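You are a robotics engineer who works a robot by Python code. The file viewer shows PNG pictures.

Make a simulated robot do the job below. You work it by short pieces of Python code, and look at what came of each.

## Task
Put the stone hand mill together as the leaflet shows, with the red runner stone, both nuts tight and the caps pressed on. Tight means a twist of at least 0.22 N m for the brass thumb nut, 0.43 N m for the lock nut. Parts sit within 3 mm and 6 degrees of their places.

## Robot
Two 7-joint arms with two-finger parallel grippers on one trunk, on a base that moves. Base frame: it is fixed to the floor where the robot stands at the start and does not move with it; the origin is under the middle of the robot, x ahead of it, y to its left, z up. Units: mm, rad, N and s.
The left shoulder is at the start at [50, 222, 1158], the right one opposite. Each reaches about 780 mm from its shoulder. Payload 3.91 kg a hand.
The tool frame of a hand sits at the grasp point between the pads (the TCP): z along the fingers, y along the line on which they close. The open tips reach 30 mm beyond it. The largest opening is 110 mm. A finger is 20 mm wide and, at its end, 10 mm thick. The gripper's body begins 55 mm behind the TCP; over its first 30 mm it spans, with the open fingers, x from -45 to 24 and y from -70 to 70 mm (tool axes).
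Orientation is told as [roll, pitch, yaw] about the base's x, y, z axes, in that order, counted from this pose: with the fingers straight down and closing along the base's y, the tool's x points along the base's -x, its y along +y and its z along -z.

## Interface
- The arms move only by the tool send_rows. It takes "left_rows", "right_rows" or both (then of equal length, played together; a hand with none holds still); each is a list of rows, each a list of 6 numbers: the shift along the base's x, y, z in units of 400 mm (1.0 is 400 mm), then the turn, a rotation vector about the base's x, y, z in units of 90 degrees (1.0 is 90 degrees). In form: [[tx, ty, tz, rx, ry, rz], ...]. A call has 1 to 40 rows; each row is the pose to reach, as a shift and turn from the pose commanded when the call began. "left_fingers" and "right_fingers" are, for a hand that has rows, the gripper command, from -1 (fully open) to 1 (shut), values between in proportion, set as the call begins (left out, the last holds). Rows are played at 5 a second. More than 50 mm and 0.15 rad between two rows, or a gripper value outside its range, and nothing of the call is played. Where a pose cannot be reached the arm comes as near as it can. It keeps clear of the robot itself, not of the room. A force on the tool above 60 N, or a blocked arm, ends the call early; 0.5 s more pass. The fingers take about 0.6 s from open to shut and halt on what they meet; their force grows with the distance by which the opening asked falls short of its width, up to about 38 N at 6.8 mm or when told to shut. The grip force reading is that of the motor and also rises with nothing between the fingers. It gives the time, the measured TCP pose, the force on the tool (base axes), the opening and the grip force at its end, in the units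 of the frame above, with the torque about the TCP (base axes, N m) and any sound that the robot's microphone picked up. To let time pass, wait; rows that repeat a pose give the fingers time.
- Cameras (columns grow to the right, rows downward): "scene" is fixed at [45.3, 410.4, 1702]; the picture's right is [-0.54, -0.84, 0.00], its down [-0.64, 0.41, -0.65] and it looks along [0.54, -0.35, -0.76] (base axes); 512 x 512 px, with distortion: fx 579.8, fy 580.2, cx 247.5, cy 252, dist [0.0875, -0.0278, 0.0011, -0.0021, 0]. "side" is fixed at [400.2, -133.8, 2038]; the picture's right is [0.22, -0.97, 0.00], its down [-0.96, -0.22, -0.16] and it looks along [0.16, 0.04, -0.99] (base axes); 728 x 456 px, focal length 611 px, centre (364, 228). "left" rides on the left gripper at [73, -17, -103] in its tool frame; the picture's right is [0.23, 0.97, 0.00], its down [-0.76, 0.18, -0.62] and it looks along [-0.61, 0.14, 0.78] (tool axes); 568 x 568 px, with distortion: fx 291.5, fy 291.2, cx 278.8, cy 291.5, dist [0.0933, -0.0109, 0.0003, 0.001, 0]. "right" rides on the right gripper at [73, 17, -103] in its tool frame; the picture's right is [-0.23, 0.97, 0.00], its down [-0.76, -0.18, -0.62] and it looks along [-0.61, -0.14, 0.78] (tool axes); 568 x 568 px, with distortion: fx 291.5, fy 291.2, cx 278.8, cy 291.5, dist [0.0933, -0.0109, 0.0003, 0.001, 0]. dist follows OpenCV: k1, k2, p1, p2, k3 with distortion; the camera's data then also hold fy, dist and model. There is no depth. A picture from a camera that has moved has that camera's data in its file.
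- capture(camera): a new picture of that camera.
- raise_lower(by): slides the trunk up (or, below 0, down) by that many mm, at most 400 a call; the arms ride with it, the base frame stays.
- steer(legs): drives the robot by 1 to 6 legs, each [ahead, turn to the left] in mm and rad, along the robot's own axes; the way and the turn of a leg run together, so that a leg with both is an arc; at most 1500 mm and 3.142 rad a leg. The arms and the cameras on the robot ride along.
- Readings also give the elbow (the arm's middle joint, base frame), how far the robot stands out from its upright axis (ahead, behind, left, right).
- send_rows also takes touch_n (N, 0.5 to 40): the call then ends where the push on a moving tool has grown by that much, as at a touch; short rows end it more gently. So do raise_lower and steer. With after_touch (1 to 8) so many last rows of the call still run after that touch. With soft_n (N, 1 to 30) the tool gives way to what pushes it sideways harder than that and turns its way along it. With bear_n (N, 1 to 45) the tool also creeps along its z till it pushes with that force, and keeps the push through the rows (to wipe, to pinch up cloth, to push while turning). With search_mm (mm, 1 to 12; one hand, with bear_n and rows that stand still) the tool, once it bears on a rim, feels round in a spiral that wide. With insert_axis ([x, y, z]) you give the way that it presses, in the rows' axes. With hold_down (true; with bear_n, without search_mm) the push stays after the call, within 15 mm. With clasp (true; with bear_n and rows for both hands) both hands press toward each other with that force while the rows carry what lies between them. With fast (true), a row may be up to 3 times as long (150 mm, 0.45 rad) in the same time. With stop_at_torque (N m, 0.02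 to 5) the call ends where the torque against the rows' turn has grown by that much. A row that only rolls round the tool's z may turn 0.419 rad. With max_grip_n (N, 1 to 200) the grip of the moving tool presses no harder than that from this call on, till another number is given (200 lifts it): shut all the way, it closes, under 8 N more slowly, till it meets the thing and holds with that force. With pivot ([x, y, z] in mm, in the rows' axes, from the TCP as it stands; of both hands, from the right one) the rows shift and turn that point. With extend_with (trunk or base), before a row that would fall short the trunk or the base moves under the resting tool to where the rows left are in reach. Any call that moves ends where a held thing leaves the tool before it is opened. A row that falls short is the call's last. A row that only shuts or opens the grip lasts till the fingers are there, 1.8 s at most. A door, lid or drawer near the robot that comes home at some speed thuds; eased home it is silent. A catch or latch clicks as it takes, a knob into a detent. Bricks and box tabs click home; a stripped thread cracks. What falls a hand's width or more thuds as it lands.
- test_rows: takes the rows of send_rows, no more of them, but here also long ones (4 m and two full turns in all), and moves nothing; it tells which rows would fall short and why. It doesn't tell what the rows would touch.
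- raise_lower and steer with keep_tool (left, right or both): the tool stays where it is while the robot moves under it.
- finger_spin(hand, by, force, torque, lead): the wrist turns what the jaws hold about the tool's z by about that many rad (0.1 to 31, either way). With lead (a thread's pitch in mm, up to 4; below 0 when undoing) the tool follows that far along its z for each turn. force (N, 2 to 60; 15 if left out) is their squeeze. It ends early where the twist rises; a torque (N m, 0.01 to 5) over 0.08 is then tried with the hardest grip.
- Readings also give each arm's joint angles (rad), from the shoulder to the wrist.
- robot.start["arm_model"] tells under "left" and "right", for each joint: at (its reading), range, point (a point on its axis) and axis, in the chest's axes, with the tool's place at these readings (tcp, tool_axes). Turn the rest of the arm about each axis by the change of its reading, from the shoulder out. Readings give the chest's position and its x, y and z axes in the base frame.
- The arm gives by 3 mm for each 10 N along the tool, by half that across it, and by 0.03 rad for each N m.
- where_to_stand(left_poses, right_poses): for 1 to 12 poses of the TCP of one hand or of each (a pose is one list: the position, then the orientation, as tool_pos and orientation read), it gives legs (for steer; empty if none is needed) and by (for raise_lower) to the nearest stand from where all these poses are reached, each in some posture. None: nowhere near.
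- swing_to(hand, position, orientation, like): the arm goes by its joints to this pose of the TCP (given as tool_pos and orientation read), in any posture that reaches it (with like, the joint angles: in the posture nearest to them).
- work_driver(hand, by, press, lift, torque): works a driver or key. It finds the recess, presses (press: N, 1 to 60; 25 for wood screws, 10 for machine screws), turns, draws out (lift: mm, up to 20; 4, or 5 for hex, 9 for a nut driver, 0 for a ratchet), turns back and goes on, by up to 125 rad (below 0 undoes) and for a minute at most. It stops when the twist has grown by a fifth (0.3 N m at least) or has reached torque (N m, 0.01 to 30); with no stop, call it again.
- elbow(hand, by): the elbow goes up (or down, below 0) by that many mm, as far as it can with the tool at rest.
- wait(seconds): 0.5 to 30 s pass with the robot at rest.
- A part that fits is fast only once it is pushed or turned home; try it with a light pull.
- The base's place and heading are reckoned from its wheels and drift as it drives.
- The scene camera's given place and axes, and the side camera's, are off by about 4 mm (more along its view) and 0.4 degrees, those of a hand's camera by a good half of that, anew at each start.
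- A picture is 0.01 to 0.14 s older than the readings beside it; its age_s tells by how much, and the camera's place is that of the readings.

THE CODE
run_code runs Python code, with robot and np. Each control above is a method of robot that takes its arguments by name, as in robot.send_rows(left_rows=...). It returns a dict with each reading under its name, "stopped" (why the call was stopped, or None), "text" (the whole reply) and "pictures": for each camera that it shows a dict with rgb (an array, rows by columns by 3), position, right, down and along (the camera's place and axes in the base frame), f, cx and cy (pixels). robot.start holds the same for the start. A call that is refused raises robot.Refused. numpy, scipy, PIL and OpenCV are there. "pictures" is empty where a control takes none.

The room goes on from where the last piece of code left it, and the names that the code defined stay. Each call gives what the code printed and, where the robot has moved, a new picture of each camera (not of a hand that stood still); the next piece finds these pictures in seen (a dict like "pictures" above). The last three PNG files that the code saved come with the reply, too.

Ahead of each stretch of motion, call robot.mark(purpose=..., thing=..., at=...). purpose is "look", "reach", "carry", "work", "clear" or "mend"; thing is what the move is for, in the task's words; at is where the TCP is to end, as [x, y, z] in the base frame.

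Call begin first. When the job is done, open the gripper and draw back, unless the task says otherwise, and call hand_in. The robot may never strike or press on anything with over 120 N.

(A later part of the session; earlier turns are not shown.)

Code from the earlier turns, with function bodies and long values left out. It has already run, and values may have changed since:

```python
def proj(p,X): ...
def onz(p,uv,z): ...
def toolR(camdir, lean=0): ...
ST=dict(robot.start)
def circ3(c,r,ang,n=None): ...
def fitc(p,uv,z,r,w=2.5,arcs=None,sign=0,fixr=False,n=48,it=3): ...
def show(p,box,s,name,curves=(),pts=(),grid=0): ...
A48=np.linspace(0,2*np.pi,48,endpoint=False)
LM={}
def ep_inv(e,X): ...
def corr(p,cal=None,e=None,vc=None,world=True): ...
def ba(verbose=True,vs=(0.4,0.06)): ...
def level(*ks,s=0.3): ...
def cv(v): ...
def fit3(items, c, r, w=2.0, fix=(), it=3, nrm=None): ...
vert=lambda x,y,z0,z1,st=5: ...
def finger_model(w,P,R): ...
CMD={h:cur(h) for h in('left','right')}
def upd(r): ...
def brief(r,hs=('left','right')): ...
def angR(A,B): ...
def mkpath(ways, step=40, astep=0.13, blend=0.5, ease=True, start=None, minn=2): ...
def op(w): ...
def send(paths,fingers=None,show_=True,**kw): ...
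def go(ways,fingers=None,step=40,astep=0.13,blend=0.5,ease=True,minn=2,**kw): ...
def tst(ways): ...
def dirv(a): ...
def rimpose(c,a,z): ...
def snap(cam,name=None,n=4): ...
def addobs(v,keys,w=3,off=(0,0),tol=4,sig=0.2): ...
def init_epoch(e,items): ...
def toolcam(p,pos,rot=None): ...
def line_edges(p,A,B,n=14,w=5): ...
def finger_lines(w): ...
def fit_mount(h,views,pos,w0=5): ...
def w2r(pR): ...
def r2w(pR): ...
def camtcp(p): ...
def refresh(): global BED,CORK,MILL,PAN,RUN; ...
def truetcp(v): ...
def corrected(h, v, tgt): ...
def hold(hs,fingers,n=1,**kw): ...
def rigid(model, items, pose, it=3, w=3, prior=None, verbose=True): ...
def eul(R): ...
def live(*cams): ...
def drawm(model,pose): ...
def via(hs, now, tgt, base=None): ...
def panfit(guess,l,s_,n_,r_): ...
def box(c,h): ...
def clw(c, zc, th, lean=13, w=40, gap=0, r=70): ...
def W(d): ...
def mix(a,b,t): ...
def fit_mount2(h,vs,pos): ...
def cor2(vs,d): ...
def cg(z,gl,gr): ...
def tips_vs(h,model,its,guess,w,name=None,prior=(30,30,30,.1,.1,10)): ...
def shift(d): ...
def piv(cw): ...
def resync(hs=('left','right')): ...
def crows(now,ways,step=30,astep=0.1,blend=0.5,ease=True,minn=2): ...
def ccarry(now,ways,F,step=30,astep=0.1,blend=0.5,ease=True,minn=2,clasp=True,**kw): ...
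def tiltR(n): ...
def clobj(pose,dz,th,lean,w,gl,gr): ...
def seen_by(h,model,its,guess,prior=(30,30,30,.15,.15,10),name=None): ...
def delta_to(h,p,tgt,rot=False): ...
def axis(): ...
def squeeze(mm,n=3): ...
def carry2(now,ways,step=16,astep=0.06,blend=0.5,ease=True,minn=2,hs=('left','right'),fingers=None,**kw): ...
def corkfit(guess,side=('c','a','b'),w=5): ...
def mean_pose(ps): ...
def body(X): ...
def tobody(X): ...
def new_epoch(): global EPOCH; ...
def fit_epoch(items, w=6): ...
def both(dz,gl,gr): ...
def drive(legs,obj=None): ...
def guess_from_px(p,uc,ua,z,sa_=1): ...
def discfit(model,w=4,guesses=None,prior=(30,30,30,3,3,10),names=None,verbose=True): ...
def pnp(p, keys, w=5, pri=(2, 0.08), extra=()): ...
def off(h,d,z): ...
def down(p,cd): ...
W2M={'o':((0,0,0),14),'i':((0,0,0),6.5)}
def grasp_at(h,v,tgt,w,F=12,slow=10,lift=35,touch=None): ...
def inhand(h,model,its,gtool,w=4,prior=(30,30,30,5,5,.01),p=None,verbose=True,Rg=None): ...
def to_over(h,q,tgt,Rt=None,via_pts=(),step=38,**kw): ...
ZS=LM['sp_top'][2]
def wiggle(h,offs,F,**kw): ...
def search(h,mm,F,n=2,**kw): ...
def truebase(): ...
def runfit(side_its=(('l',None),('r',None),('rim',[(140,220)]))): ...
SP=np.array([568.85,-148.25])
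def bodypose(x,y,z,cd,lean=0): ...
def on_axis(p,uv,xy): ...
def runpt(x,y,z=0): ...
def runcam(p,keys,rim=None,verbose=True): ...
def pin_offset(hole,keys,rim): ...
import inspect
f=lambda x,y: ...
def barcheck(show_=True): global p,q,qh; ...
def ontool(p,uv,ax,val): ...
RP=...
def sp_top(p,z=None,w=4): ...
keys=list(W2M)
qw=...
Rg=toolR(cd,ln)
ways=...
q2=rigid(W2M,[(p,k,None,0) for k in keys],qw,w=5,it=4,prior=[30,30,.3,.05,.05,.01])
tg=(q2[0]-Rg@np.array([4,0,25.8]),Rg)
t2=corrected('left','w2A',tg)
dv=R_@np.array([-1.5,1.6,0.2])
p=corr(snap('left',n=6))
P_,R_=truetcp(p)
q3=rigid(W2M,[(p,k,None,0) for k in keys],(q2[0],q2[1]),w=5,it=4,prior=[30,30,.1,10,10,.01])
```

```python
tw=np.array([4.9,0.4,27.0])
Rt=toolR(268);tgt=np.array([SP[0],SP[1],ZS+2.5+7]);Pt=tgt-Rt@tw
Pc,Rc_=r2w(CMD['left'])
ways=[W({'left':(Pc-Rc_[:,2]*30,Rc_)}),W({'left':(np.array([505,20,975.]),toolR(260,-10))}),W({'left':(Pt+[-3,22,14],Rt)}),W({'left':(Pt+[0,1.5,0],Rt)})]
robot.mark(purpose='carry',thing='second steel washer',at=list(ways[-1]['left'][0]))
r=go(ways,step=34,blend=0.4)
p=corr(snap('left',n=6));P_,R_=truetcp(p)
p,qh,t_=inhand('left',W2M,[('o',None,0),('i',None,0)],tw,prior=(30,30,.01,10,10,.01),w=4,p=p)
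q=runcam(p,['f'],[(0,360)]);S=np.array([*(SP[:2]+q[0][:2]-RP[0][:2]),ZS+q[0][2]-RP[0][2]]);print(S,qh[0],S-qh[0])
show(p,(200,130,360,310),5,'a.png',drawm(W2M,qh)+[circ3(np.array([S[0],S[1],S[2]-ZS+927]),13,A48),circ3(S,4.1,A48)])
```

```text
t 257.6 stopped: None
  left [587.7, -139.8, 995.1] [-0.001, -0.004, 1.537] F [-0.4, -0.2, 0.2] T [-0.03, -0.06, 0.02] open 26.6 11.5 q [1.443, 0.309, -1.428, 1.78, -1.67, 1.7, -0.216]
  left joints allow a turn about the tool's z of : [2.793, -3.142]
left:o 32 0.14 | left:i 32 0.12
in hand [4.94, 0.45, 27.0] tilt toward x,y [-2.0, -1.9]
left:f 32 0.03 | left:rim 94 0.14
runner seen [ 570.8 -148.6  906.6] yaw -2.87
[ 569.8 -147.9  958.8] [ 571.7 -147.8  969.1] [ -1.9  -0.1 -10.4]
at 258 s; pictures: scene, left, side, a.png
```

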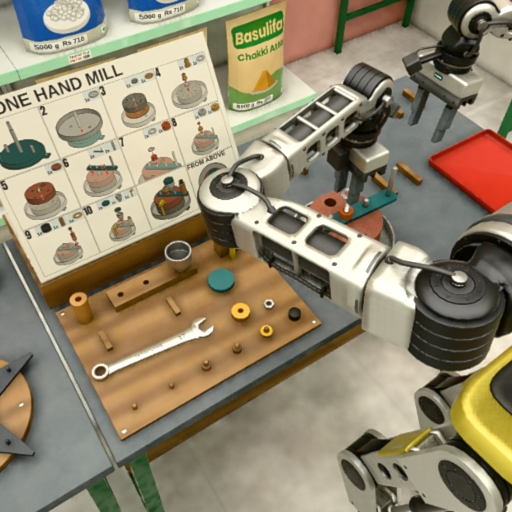

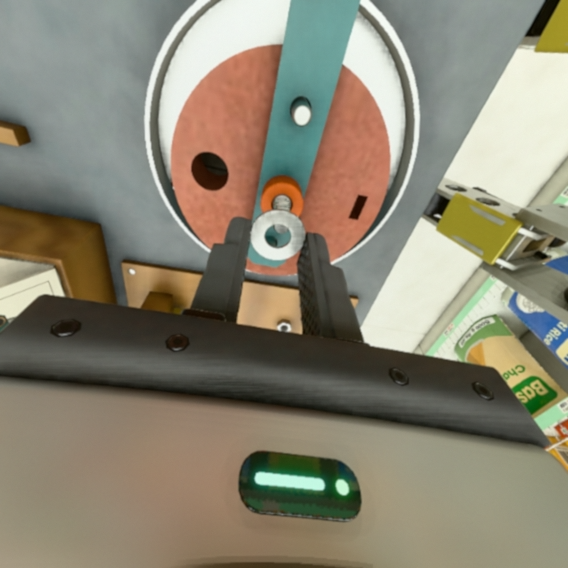

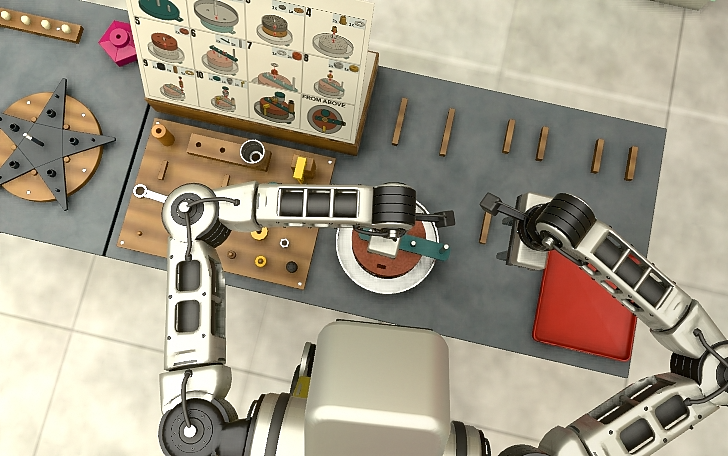

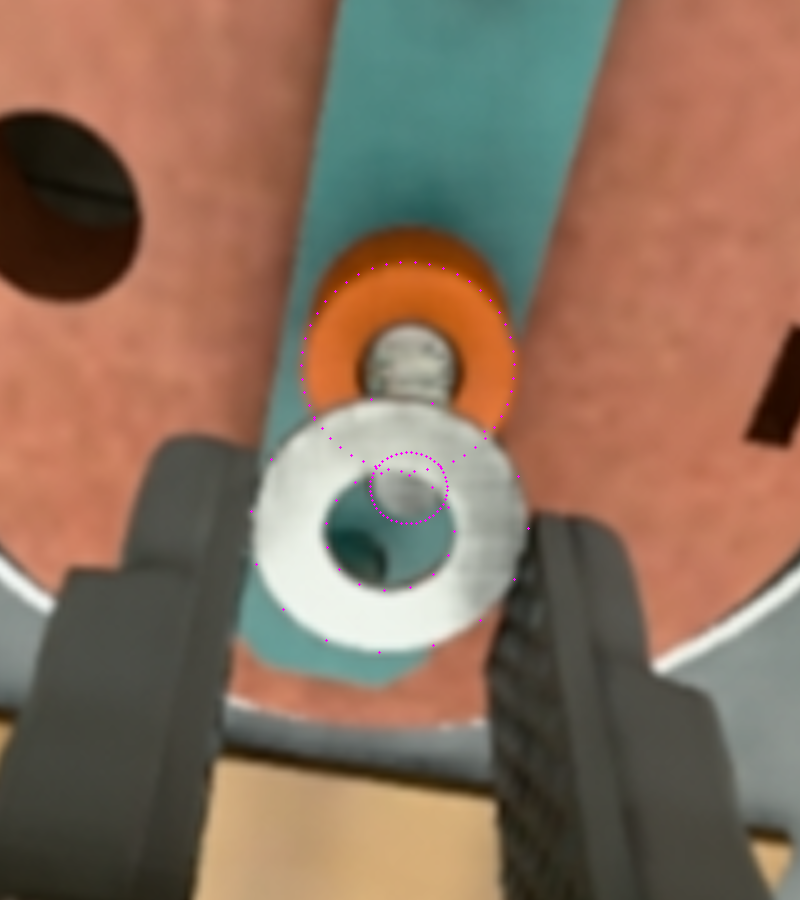

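```python
print(np.array(r['left_tool_pos'])-CMD['left'][0])
e=np.array(r['left_tool_pos'])-CMD['left'][0]
z0=r['left_tool_pos'][2]
dx,dy=-1.9+0.5*e[0],-0.3+0.5*e[1]
r=go([shift({'left':(dx,dy,-3)}),shift({'left':(dx,dy,-38.5)})],step=5,ease=False,touch_n=2)
print(z0-r['left_tool_pos'][2],np.array(r['left_tool_pos'])-CMD['left'][0])
p=corr(snap('left',n=6));P_,R_=truetcp(p);print(P_,P_+R_@t_)
a=sp_top(p);print(a['c'],a['r'])
show(p,(200,150,360,330),5,'a.png',drawm(W2M,(P_+R_@t_,np.eye(3)))+[circ3(a['c'],a['r'],A48)])
```

```text
[2.2 0.1 0.7]
t 259.7 stopped: None
  left [585.8, -141.8, 956.0] [-0.004, -0.002, 1.535] F [0.5, 0.0, 0.4] T [0.03, 0.03, -0.01] open 26.6 11.9 q [1.379, 0.312, -1.484, 1.78, -1.747, 1.637, -0.218]
  left joints allow a turn about the tool's z of : [2.793, -3.316]
39.10000000000002 [ 1.1 -1.7  0.1]
[ 569.8 -144.5  957.1] [ 569.3 -149.3  930. ]
[ 569.  -148.6  957.9] 4.018958843917379
at 260 s; pictures: scene, left, side, a.png
```

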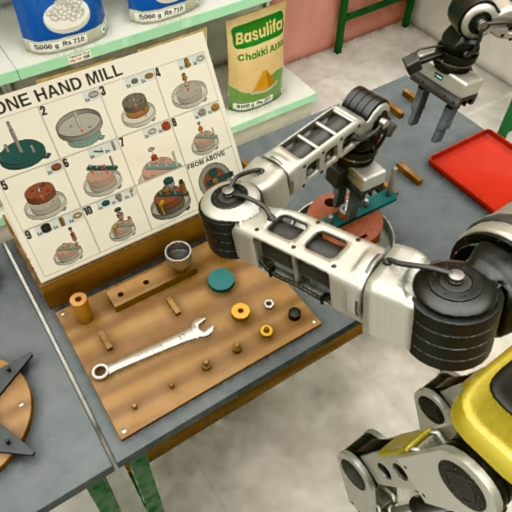

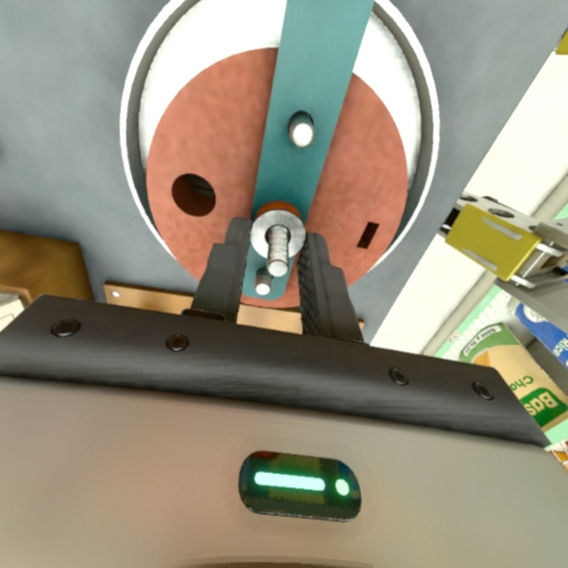

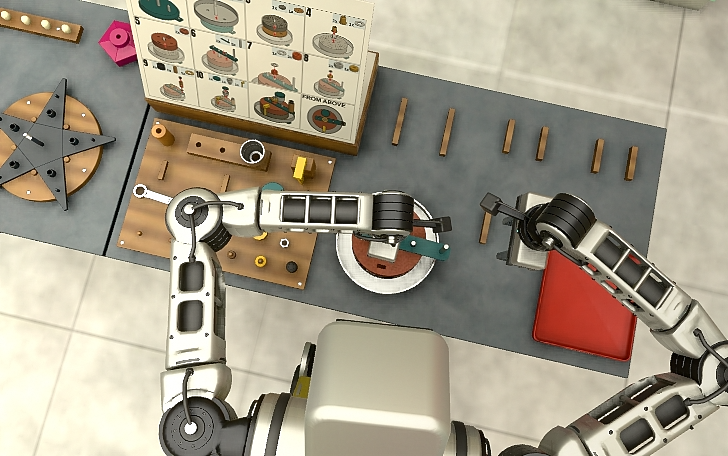

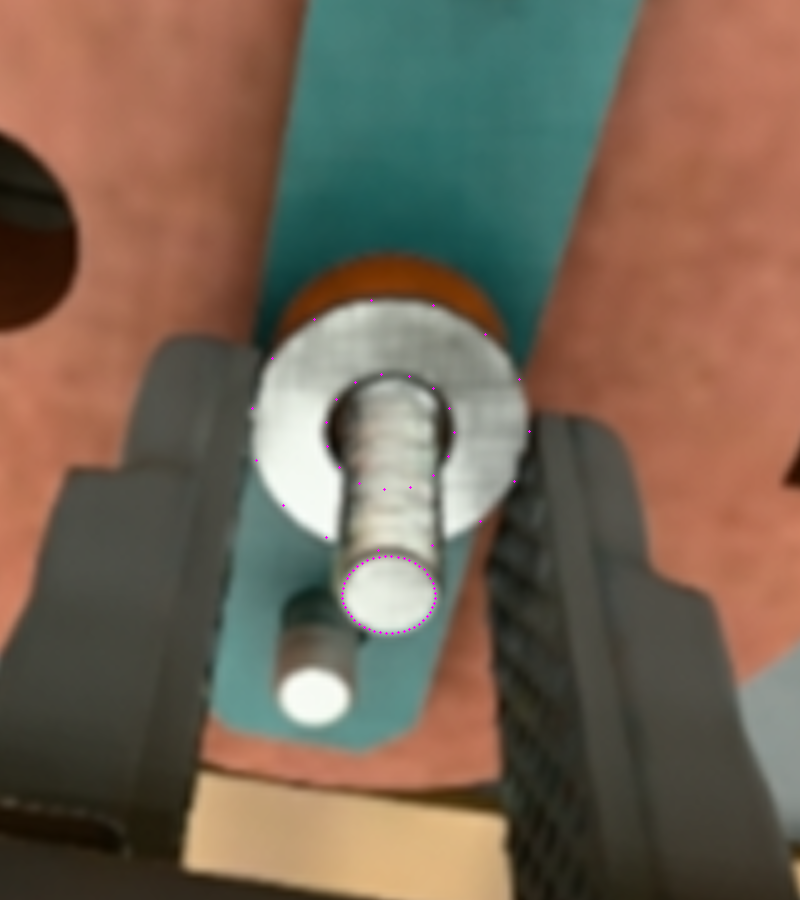

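```python
pA=cv('w2A');show(pA,(70,0,210,230),4.5,'a.png',grid=20)
def poly(c,R,n,ph,m=4):
    V=np.array([[c[0]+R*np.cos(np.radians(ph+360*k/n)),c[1]+R*np.sin(np.radians(ph+360*k/n)),c[2]] for k in range(n+1)])
    return np.concatenate([V[k]+(V[k+1]-V[k])*np.arange(m)[:,None]/m for k in range(n)])
pO=cv('orA')
g=lambda x,y:(370+(x-1.5)/4,(y-1.5)/4)
ct=np.array([535.9,103.7,843.6]);ch=np.array([525.3,50.2,836.6])
for u in[(228,523),(287,534),(320,579),(317,640),(282,703),(228,748),(166,768),(116,758),(83,720),(79,665),(107,602),(160,550)]:
    X=onz(pO,g(*u),843.6)-ct;print(round(np.hypot(*X[:2]),2),round(np.degrees(np.arctan2(X[1],X[0]))%30,1),end=' | ')
print()
for u in[(538,76),(605,111),(574,218),(483,291),(417,262),(441,157)]:
    X=onz(pO,g(*u),836.6)-ch;print(round(np.hypot(*X[:2]),2),round(np.degrees(np.arctan2(X[1],X[0]))%60,1),end=' | ')
T=onz(pO,g(417,262),836.6);print([ (z,np.round(onz(pO,g(390,257),z)-T,1)) for z in(830,829,828,827)])
```

```text
16.96 17.4 | 16.96 17.9 | 16.91 17.7 | 16.77 18.4 | 16.66 17.5 | 16.64 17.3 | 16.72 16.0 | 16.71 16.9 | 16.72 16.0 | 16.78 16.8 | 16.73 16.8 | 16.81 17.5 | 
9.61 52.7 | 9.8 52.5 | 9.76 54.8 | 9.76 54.6 | 9.88 53.4 | 9.75 54.4 | [(830, array([ 0.4, -0.2, -6.6])), (829, array([-0.1, -0.3, -7.6])), (828, array([-0.5, -0.4, -8.6])), (827, array([-1. , -0.4, -9.6]))]
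at 260 s; pictures: a.png
```

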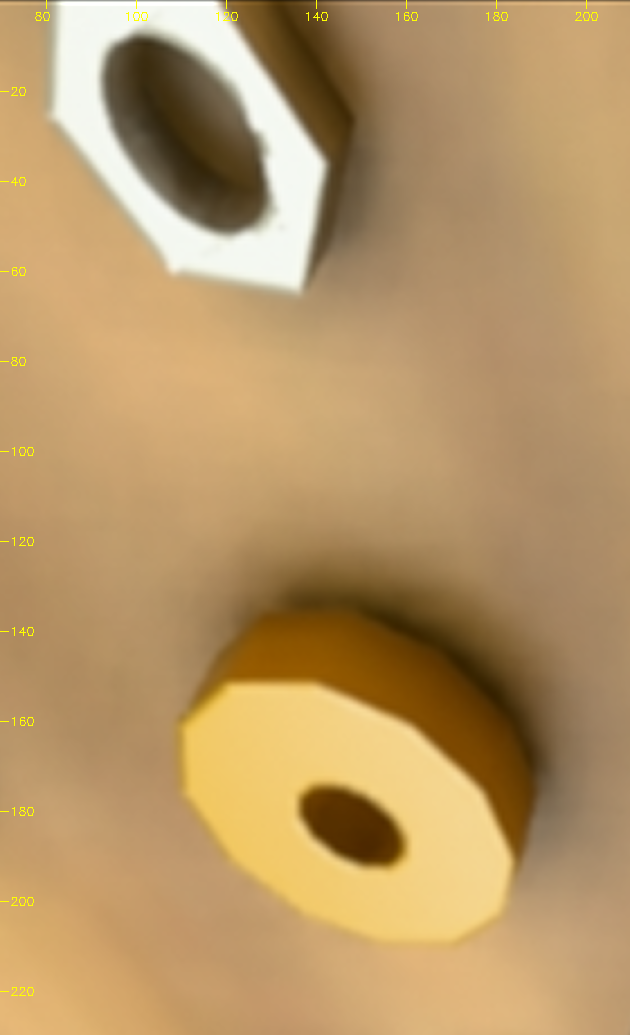

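```python
P0=r2w(CMD['left'])[0];Pr,Rr=r2w(CMD['right']);print(Pr)
robot.mark(purpose='clear',thing='second steel washer',at=list(CMD['left'][0]+[0,0,50]))
hold(['left'],{'left':op(46)},show_=False)
TH=np.array([535.9,103.7,843.6]);pk=np.array([520,-470,1040.])
ways=[W({'left':down(P0+[0,0,48],268),'right':(Pr+[-5,-15,2],Rr)}),W({'left':down([545,30,990],271),'right':(Pr*0.4+pk*0.6,Rr)}),W({'left':down(TH+[0,0,90],272.2),'right':(pk,Rr)}),W({'left':down(TH+[0,1,19+28],272.2),'right':(pk,Rr)})]
print(tst(ways))
robot.mark(purpose='reach',thing='brass thumb nut',at=list(ways[-1]['left'][0]))
r=go(ways,step=42,blend=0.35)
p=corr(snap('left','thA',n=6));P_,R_=truetcp(p)
a=fitc(p,TH,None,5.25,w=5);print(a['c'],a['r'],P_)
show(p,(200,130,360,310),5,'a.png',[poly(a['c'],16.9,12,17.2),circ3(a['c'],a['r'],A48),poly(a['c']-[0,0,15],16.9,12,17.2,1)])
```

```text
[ 597.3 -345.9 1031.3]
every row is in reach
t 262.9 stopped: None
  left [552.6, 104.2, 889.7] [0.0, 0.0, 1.61] F [0.9, -0.3, 0.0] T [-0.01, 0.0, 0.0] open 45.7 0.1 q [1.161, 1.101, -1.466, 2.039, -1.855, 1.421, -0.651]
  right [535.5, -467.4, 1038.4] [-0.003, 0.147, -1.549] F [0.0, -0.1, 0.7] T [-0.01, 0.01, 0.0] open 49.6 0.1 q [1.499, 1.491, -1.339, 2.234, -1.374, 1.597, -0.768]
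  left joints allow a turn about the tool's z of : [2.269, -3.665]
  right joints allow a turn about the tool's z of : [3.665, -2.094]
[535.5 103.7 843.6] 5.2145230221865555 [536.4 102.  889.2]
at 263 s; pictures: scene, right, left, side, a.png
```

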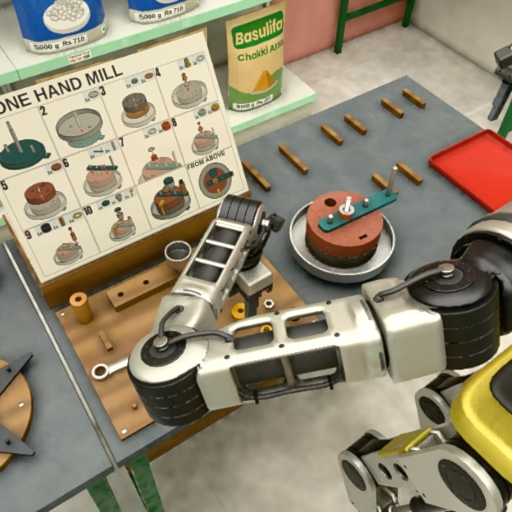

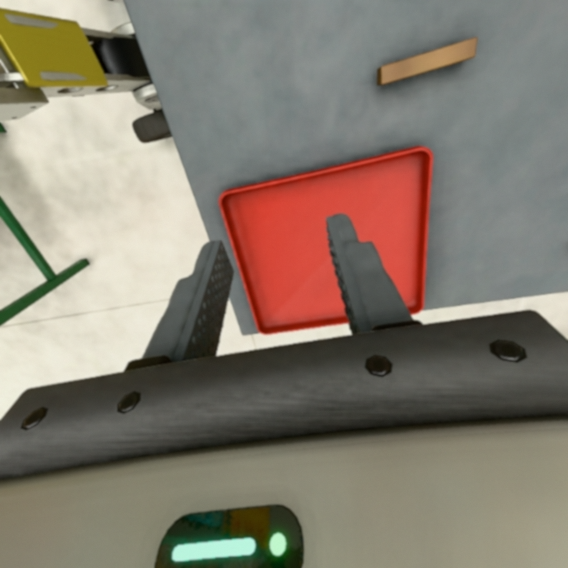

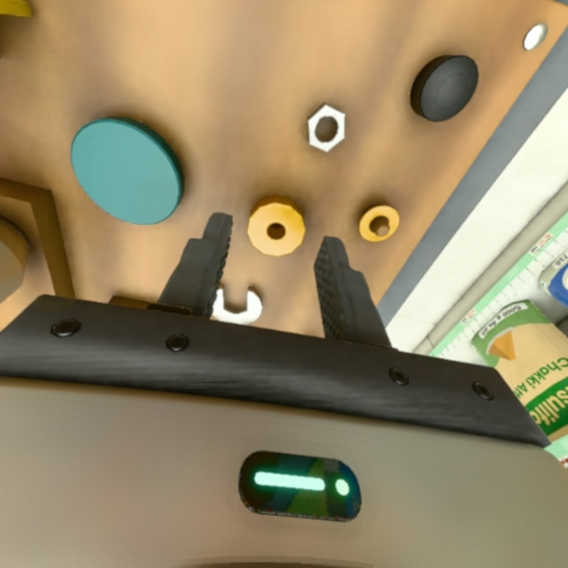

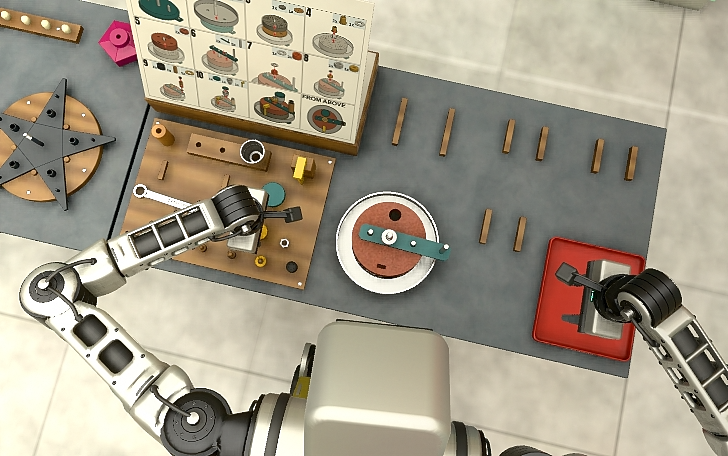

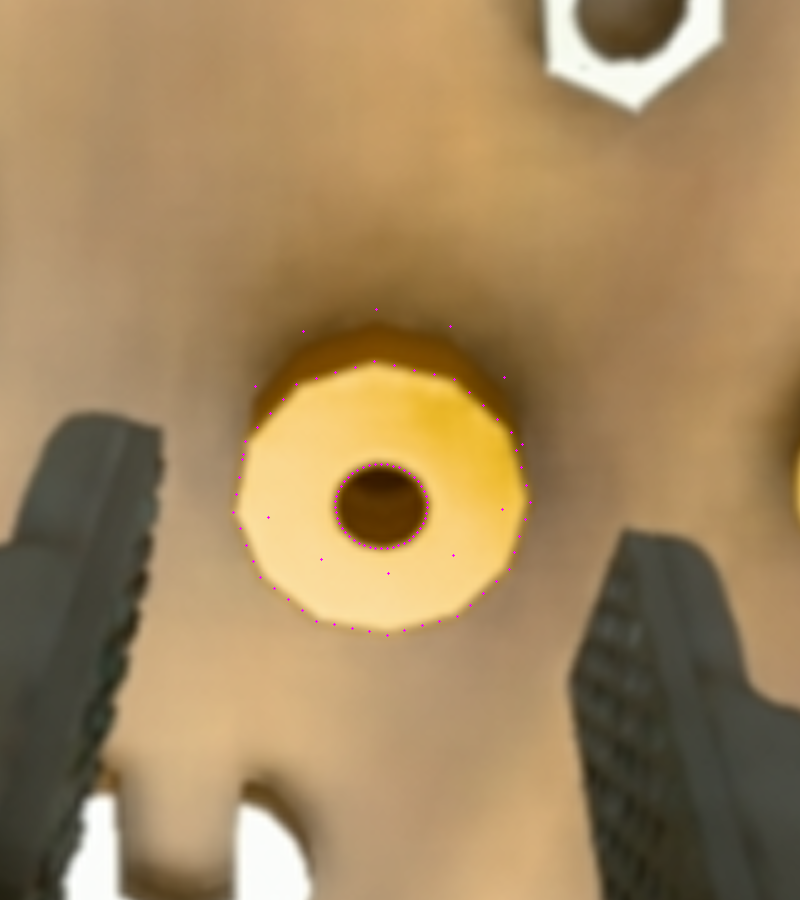

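```python
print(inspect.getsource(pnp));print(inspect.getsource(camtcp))
pp=pnp(p,['thumb','hexnut','brasswash','lid','board_scr']);print(truetcp(pp)[0] if isinstance(pp,dict) else pp)
```

```text
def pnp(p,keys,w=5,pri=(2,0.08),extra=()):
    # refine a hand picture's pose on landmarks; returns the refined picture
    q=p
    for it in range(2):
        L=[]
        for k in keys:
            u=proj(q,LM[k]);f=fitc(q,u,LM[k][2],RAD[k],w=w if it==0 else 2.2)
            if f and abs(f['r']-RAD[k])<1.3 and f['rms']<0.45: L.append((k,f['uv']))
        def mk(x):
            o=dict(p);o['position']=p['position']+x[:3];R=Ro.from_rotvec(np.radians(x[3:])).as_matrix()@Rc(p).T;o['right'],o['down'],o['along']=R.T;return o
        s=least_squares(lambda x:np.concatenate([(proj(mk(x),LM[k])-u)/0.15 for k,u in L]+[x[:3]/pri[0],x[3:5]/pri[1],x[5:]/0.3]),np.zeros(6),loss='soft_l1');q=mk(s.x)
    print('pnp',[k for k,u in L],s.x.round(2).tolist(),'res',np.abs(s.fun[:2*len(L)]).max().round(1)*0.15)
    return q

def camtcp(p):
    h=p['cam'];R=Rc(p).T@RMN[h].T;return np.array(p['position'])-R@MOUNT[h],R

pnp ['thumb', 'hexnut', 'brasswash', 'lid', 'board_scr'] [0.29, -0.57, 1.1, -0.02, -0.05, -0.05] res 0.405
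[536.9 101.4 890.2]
at 263 s; pictures: none, as the robot has not moved
```

```python
tg=down([535.8,103.5,863.2],272.2)
robot.mark(purpose='reach',thing='brass thumb nut',at=list(w2r(tg)[0]))
t2=delta_to('left',pp,tg)
r=go([{'left':(t2[0]+[0,0,10],t2[1])},{'left':t2}],step=12,blend=0.2,show_=False)
p=corr(snap('left',n=6));pp=pnp(p,['thumb','hexnut','brasswash','lid']);P_,R_=truetcp(pp);print(P_,R_.T@(np.array(LM['thumb'])-P_))
```

```text
pnp ['thumb', 'hexnut', 'brasswash', 'lid'] [-0.16, 0.23, 0.38, -0.01, -0.06, 0.08] res 0.105
[536.  104.2 865.8] [ 0.7  0.3 22.2]
at 264 s; pictures: scene, left, side
```

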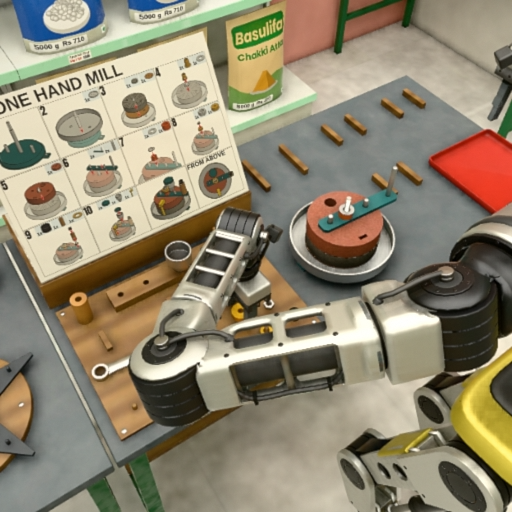

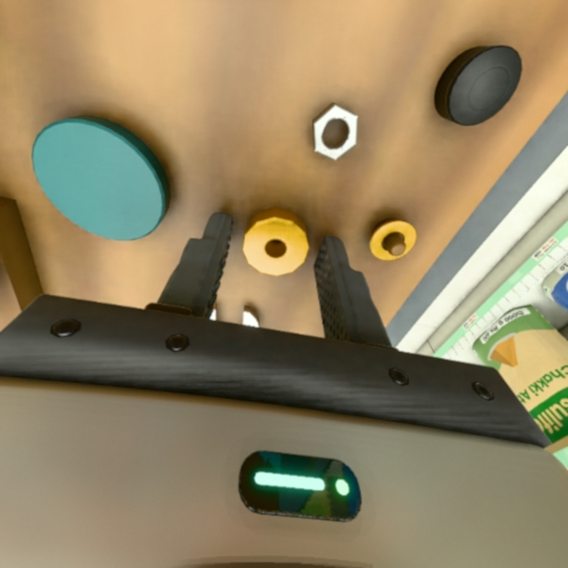

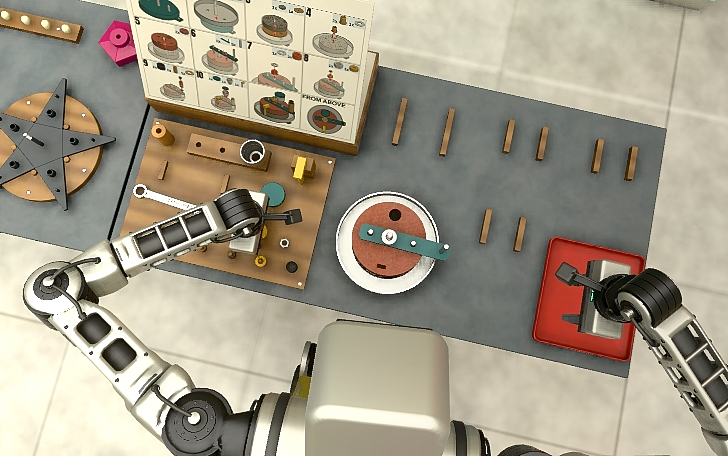

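```python
r=go([shift({'left':(0,-0.6,-2.2)})],minn=1,show_=False)
r=hold(['left'],{'left':1.0},max_grip_n=20)
p=corr(snap('left',n=6));pp=pnp(p,['hexnut','brasswash','lid']);P_,R_=truetcp(pp)
a=fitc(pp,TH,None,5.25,w=5);tt=R_.T@(a['c']-P_);print(P_,a['c'],tt)
show(pp,(200,150,360,330),5,'a.png',[poly(a['c'],16.9,12,17.2),circ3(a['c'],a['r'],A48)])
```

```text
t 265.5 stopped: None
  left [552.2, 106.5, 862.1] [0.001, 0.001, 1.616] F [0.0, -1.1, 0.5] T [-0.02, -0.02, -0.01] open 32.8 18.5 q [1.168, 1.093, -1.546, 2.007, -1.885, 1.349, -0.646]
  left_mean force : [0.09, 0.0, 0.23]
  right_mean force : [-0.05, 0.03, -0.03]
  left joints allow a turn about the tool's z of : [2.269, -3.665]
pnp ['hexnut', 'brasswash', 'lid'] [-0.94, -0.3, -0.2, -0.01, -0.06, 0.01] res 0.135
[536.1 104.1 863.5] [535.8 103.6 843.6] [ 0.5  0.4 19.9]
at 266 s; pictures: scene, left, side, a.png
```

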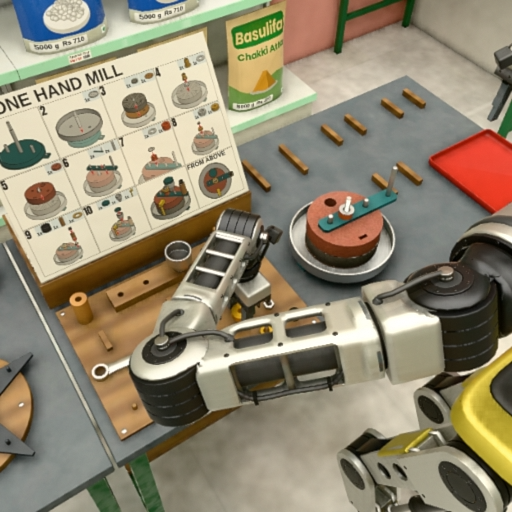

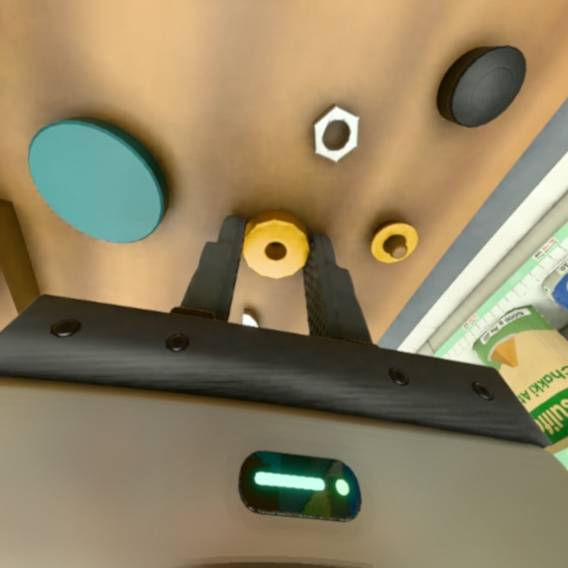

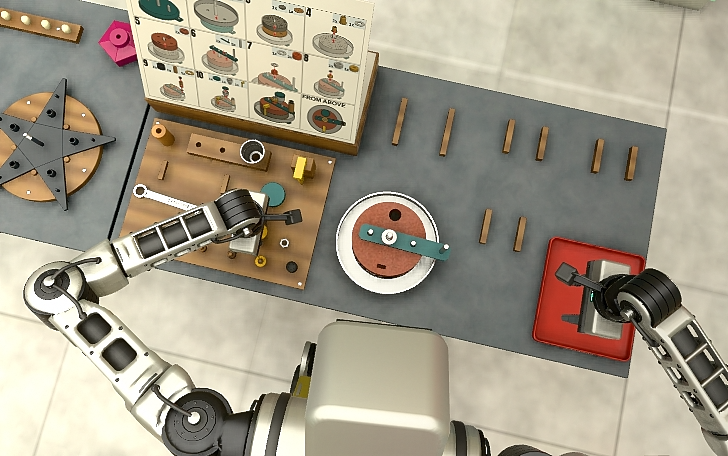

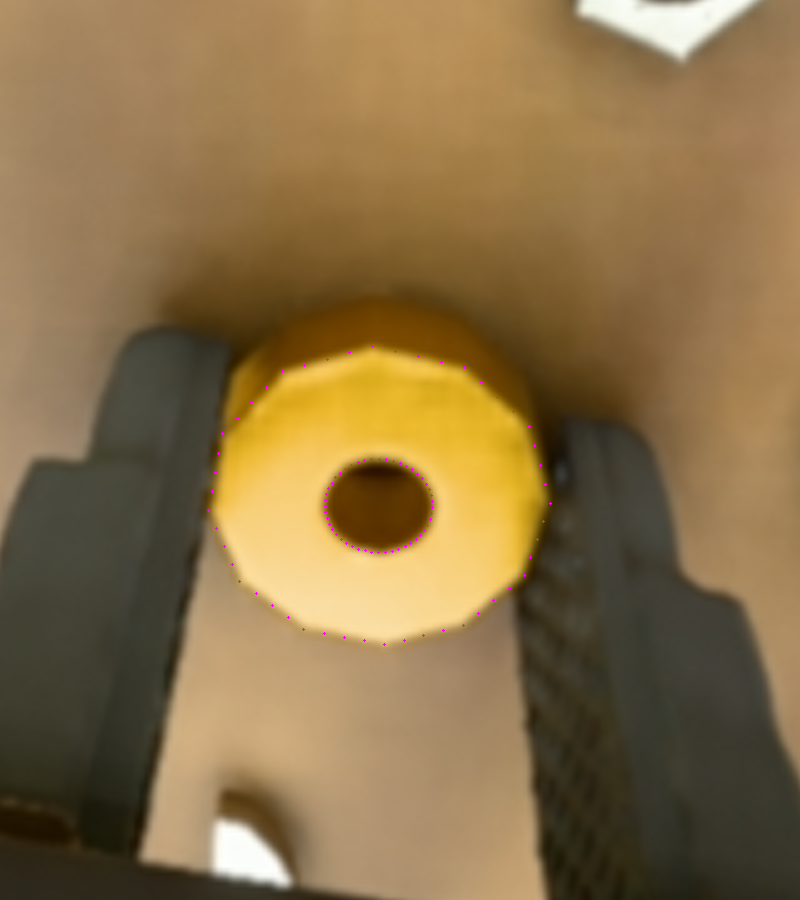

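```python
THM={'i':((0,0,0),5.25)}
Rt=toolR(272.2);tgt=np.array([SP[0],SP[1],ZS+15+4]);Pt=tgt-Rt@tt
Pc,Rc_=r2w(CMD['left'])
ways=[W({'left':(Pc+[0,0,35],Rc_)}),W({'left':(np.array([552,-20,995.]),Rt)}),W({'left':(Pt+[-2,22,14],Rt)}),W({'left':(Pt+[0,2,0],Rt)})]
robot.mark(purpose='carry',thing='brass thumb nut',at=list(ways[-1]['left'][0]))
r=go(ways,step=36,blend=0.4)
def nutcheck(model,tt,ztop=929.3,rr=14,arcs=[(190,350)]):
    global p,qh,q,S
    p=corr(snap('left',n=8));P_,R_=truetcp(p)
    p,qh,t_=inhand('left',model,[('i',None,0)],tt,prior=(30,30,.01,.01,.01,.01),w=4,p=p)
    q=runcam(p,['f'],[(0,360)]);S=np.array([*(SP[:2]+q[0][:2]-RP[0][:2]),ZS+q[0][2]-RP[0][2]]);print('S',S,'nut',qh[0],'d',S-qh[0],'e',np.array(ST['left_tool_pos'])-CMD['left'][0])
    show(p,(200,130,360,310),5,'a.png',drawm(model,qh)+[circ3(np.array([S[0],S[1],S[2]-ZS+ztop]),rr,A48),circ3(S,4.1,A48)])
    return S-qh[0]
d=nutcheck(THM,tt)
pc=corr(snap('scene',n=8));u=proj(pc,qh[0]);show(pc,(u[0]-30,u[1]-30,u[0]+30,u[1]+40),11,'b.png',[poly(qh[0],16.9,12,17.2,1)])
```

```text
t 268.1 stopped: None
  left [587.6, -146.5, 999.1] [0.0, -0.001, 1.617] F [1.2, 1.2, -0.7] T [0.0, -0.04, -0.01] open 32.8 18.7 q [1.45, 0.291, -1.414, 1.773, -1.66, 1.714, -0.124]
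  left joints allow a turn about the tool's z of : [2.793, -3.142]
left:i 32 0.09
in hand [0.68, 0.36, 19.87] tilt toward x,y [0.0, -0.0]
left:f 32 0.05 | left:rim 92 0.16
runner seen [ 568.8 -149.5  905.6] yaw -2.82
S [ 567.7 -148.8  957.7] nut [ 568.9 -149.9  980.1] d [ -1.2   1.1 -22.3] e [ 2.3 -2.8  2.4]
at 268 s; pictures: scene, left, side, a.png, b.png
```

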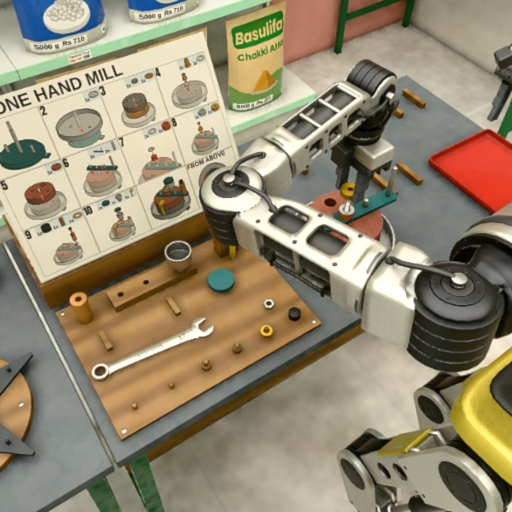

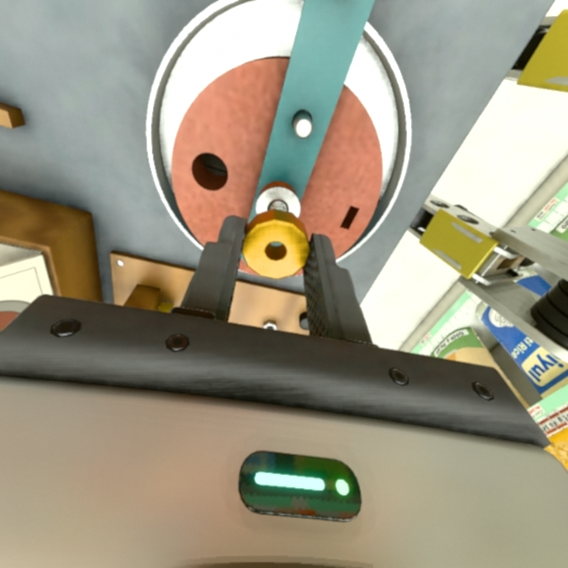

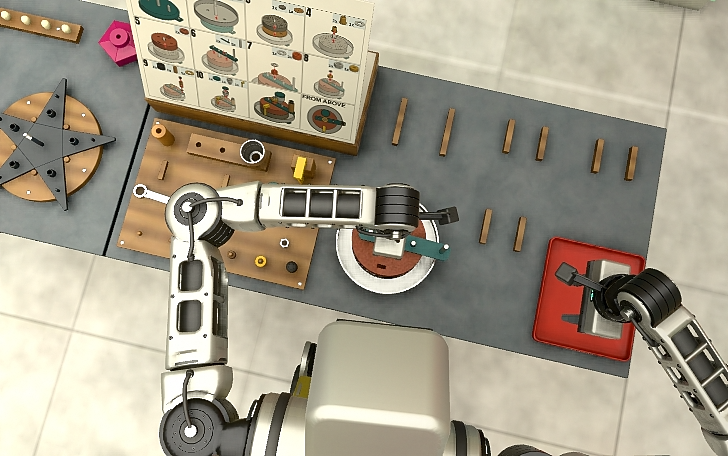

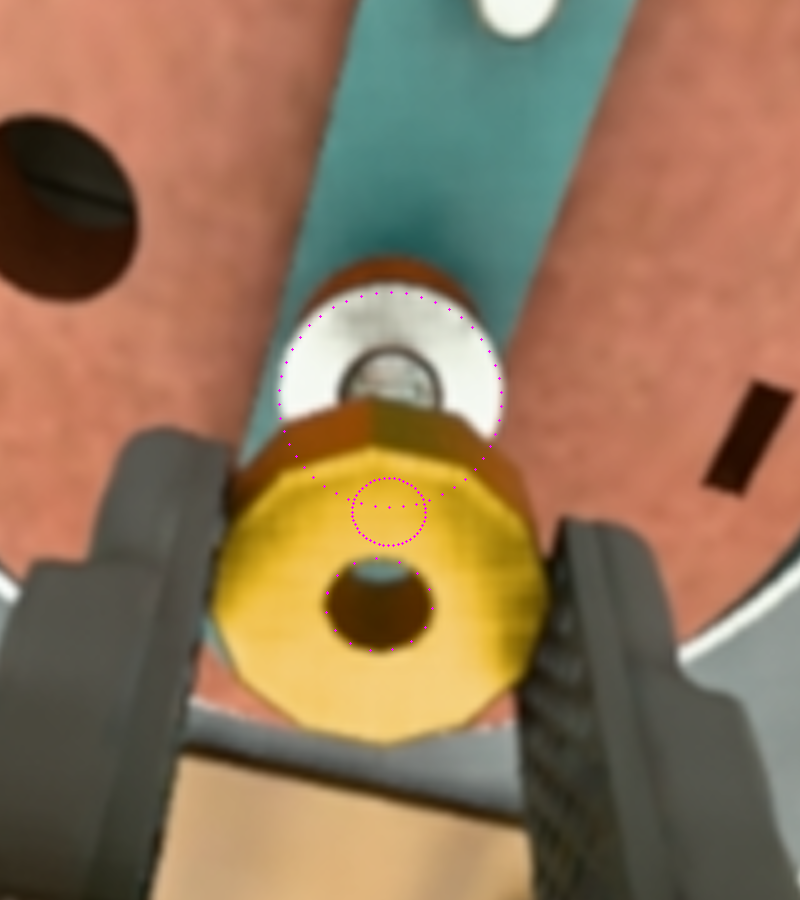

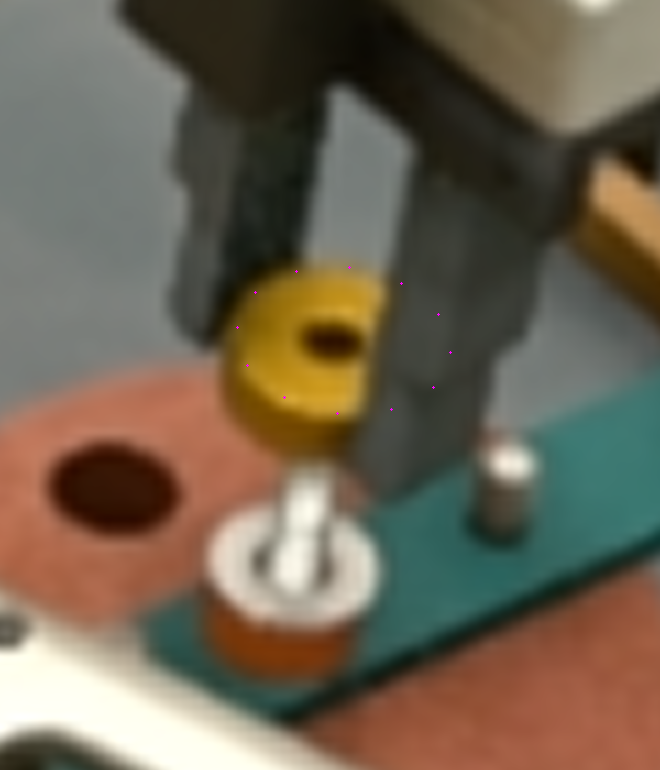

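```python
r=go([shift({'left':(d[0]+0.6,d[1]-0.6,-3.5)})],minn=2,show_=False)
d=nutcheck(THM,tt)
```

```text
left:i 32 0.07
in hand [0.68, 0.36, 19.87] tilt toward x,y [0.0, -0.0]
left:f 32 0.05 | left:rim 90 0.16
runner seen [ 570.9 -148.5  905.1] yaw -2.85
S [ 569.9 -147.8  957.2] nut [ 569.3 -148.7  974.9] d [  0.6   0.9 -17.7] e [-1.2 -3.8  1.6]
at 269 s; pictures: scene, left, side, a.png
```

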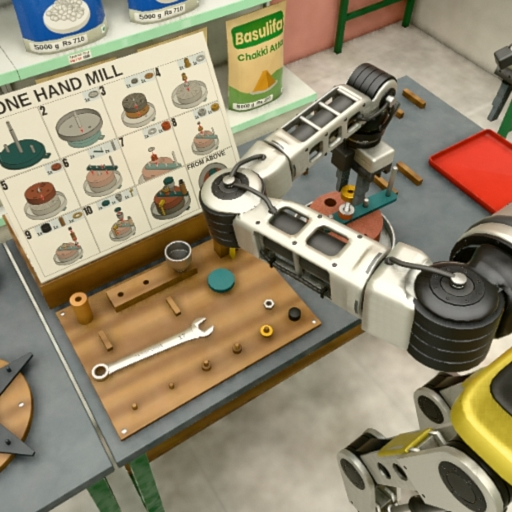

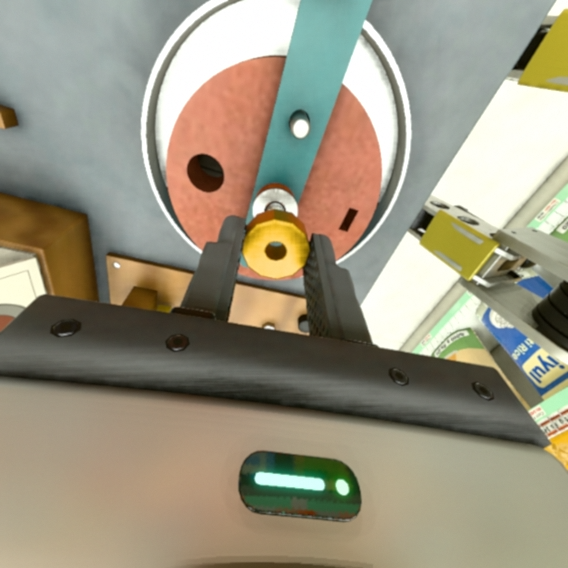

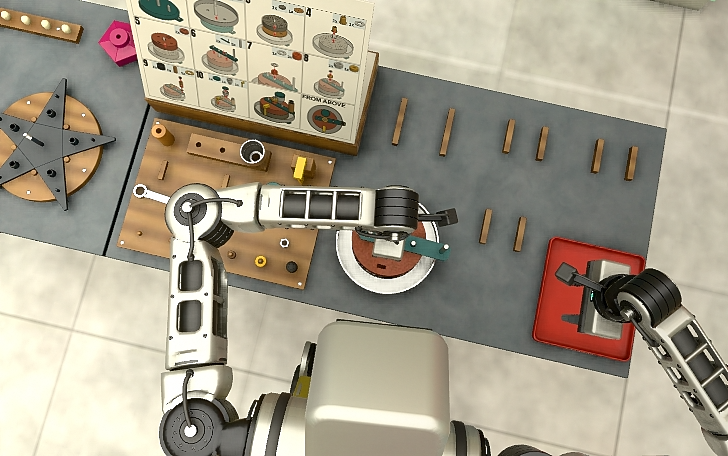

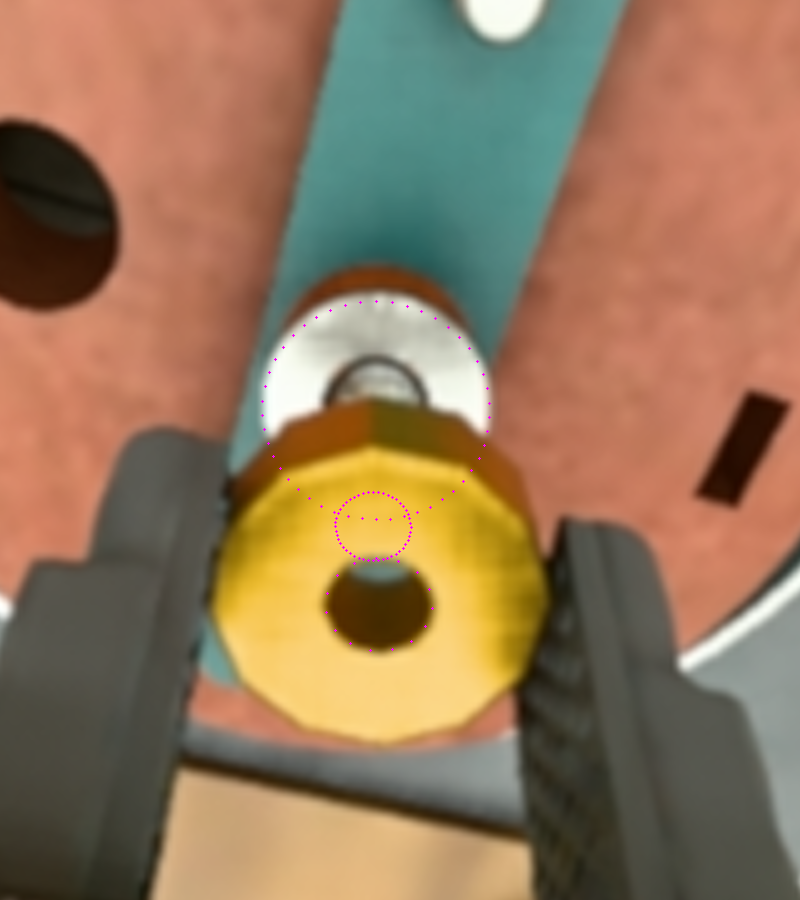

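```python
z0=qh[0][2]-S[2]
r=go([shift({'left':(0.5,0.6,-1.5)}),shift({'left':(0.5,0.6,-10)})],step=2,blend=0.1,ease=False,touch_n=3)
d=nutcheck(THM,tt)
```

```text
t 270.1 stopped: stopped in row 4 (left hand): the force on the tool changed by as much as was asked; the commanded pose now lies on the row's line, as far along as the tool got
  left [584.1, -144.7, 992.5] [0.0, 0.0, 1.616] F [-0.1, 0.1, 1.1] T [0.0, 0.0, -0.02] open 32.8 19.0 q [1.438, 0.302, -1.422, 1.785, -1.672, 1.703, -0.122]
  left joints allow a turn about the tool's z of : [2.793, -3.142]
  stopped in row 4 (left hand) : the force on the tool changed by as much as was asked; the commanded pose now lies on the row's line, as far along as the tool got
left:i 32 0.08
in hand [0.68, 0.35, 19.87] tilt toward x,y [0.0, -0.0]
left:f 32 0.04 | left:rim 92 0.15
runner seen [ 569.1 -149.8  904.7] yaw -2.83
S [ 568.1 -149.1  956.8] nut [ 567.2 -148.3  972.2] d [  0.9  -0.8 -15.4] e [0. 0. 0.]
at 270 s; pictures: scene, side, a.png
```

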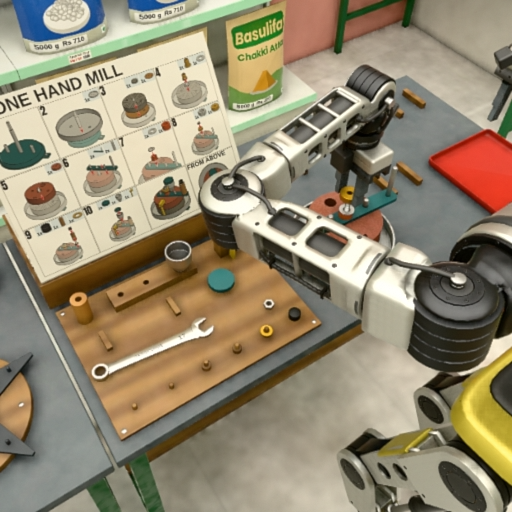

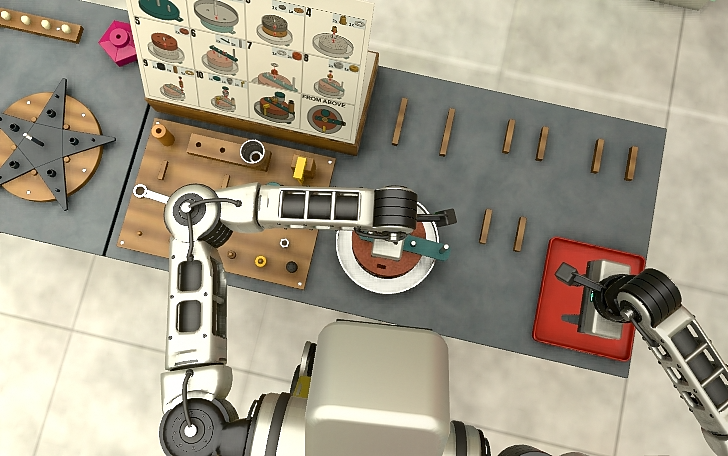

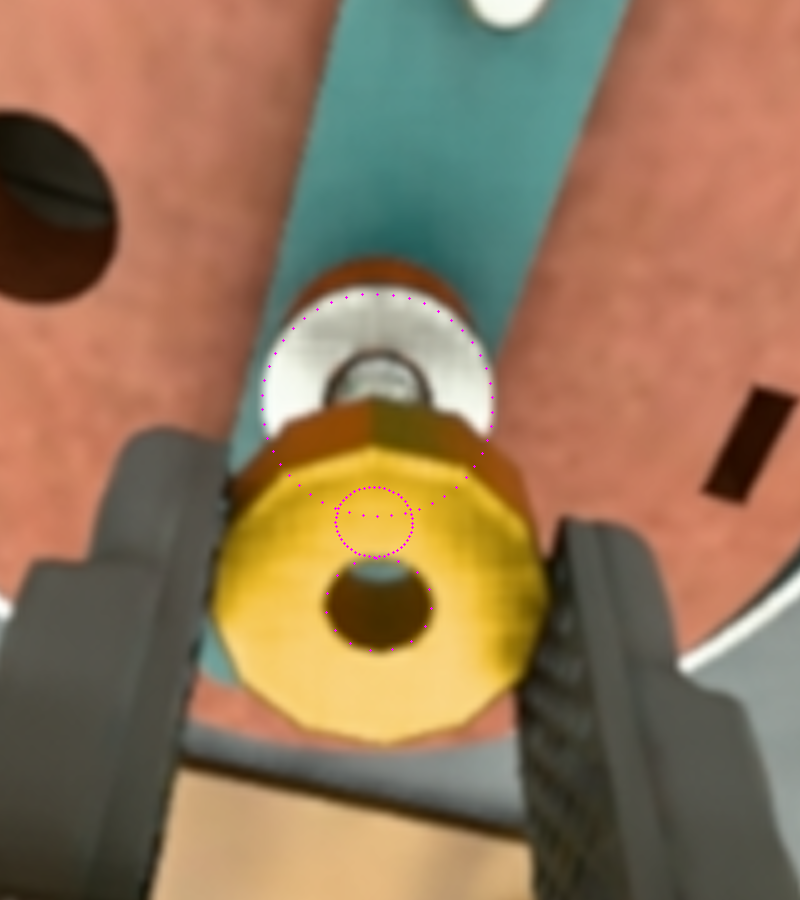

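```python
show(p,(255,228,297,270),20,'a.png',[circ3(S,4.1,A48),circ3(qh[0]-[0,0,15],5.25,A48)])
pc=corr(snap('scene',n=12));u=proj(pc,qh[0]);show(pc,(u[0]-22,u[1]-15,u[0]+22,u[1]+35),16,'b.png',[poly(np.array([*SP[:2],ZS+15.4]),16.9,12,17.2,1)])
```

```text
at 270 s; pictures: a.png, b.png
```

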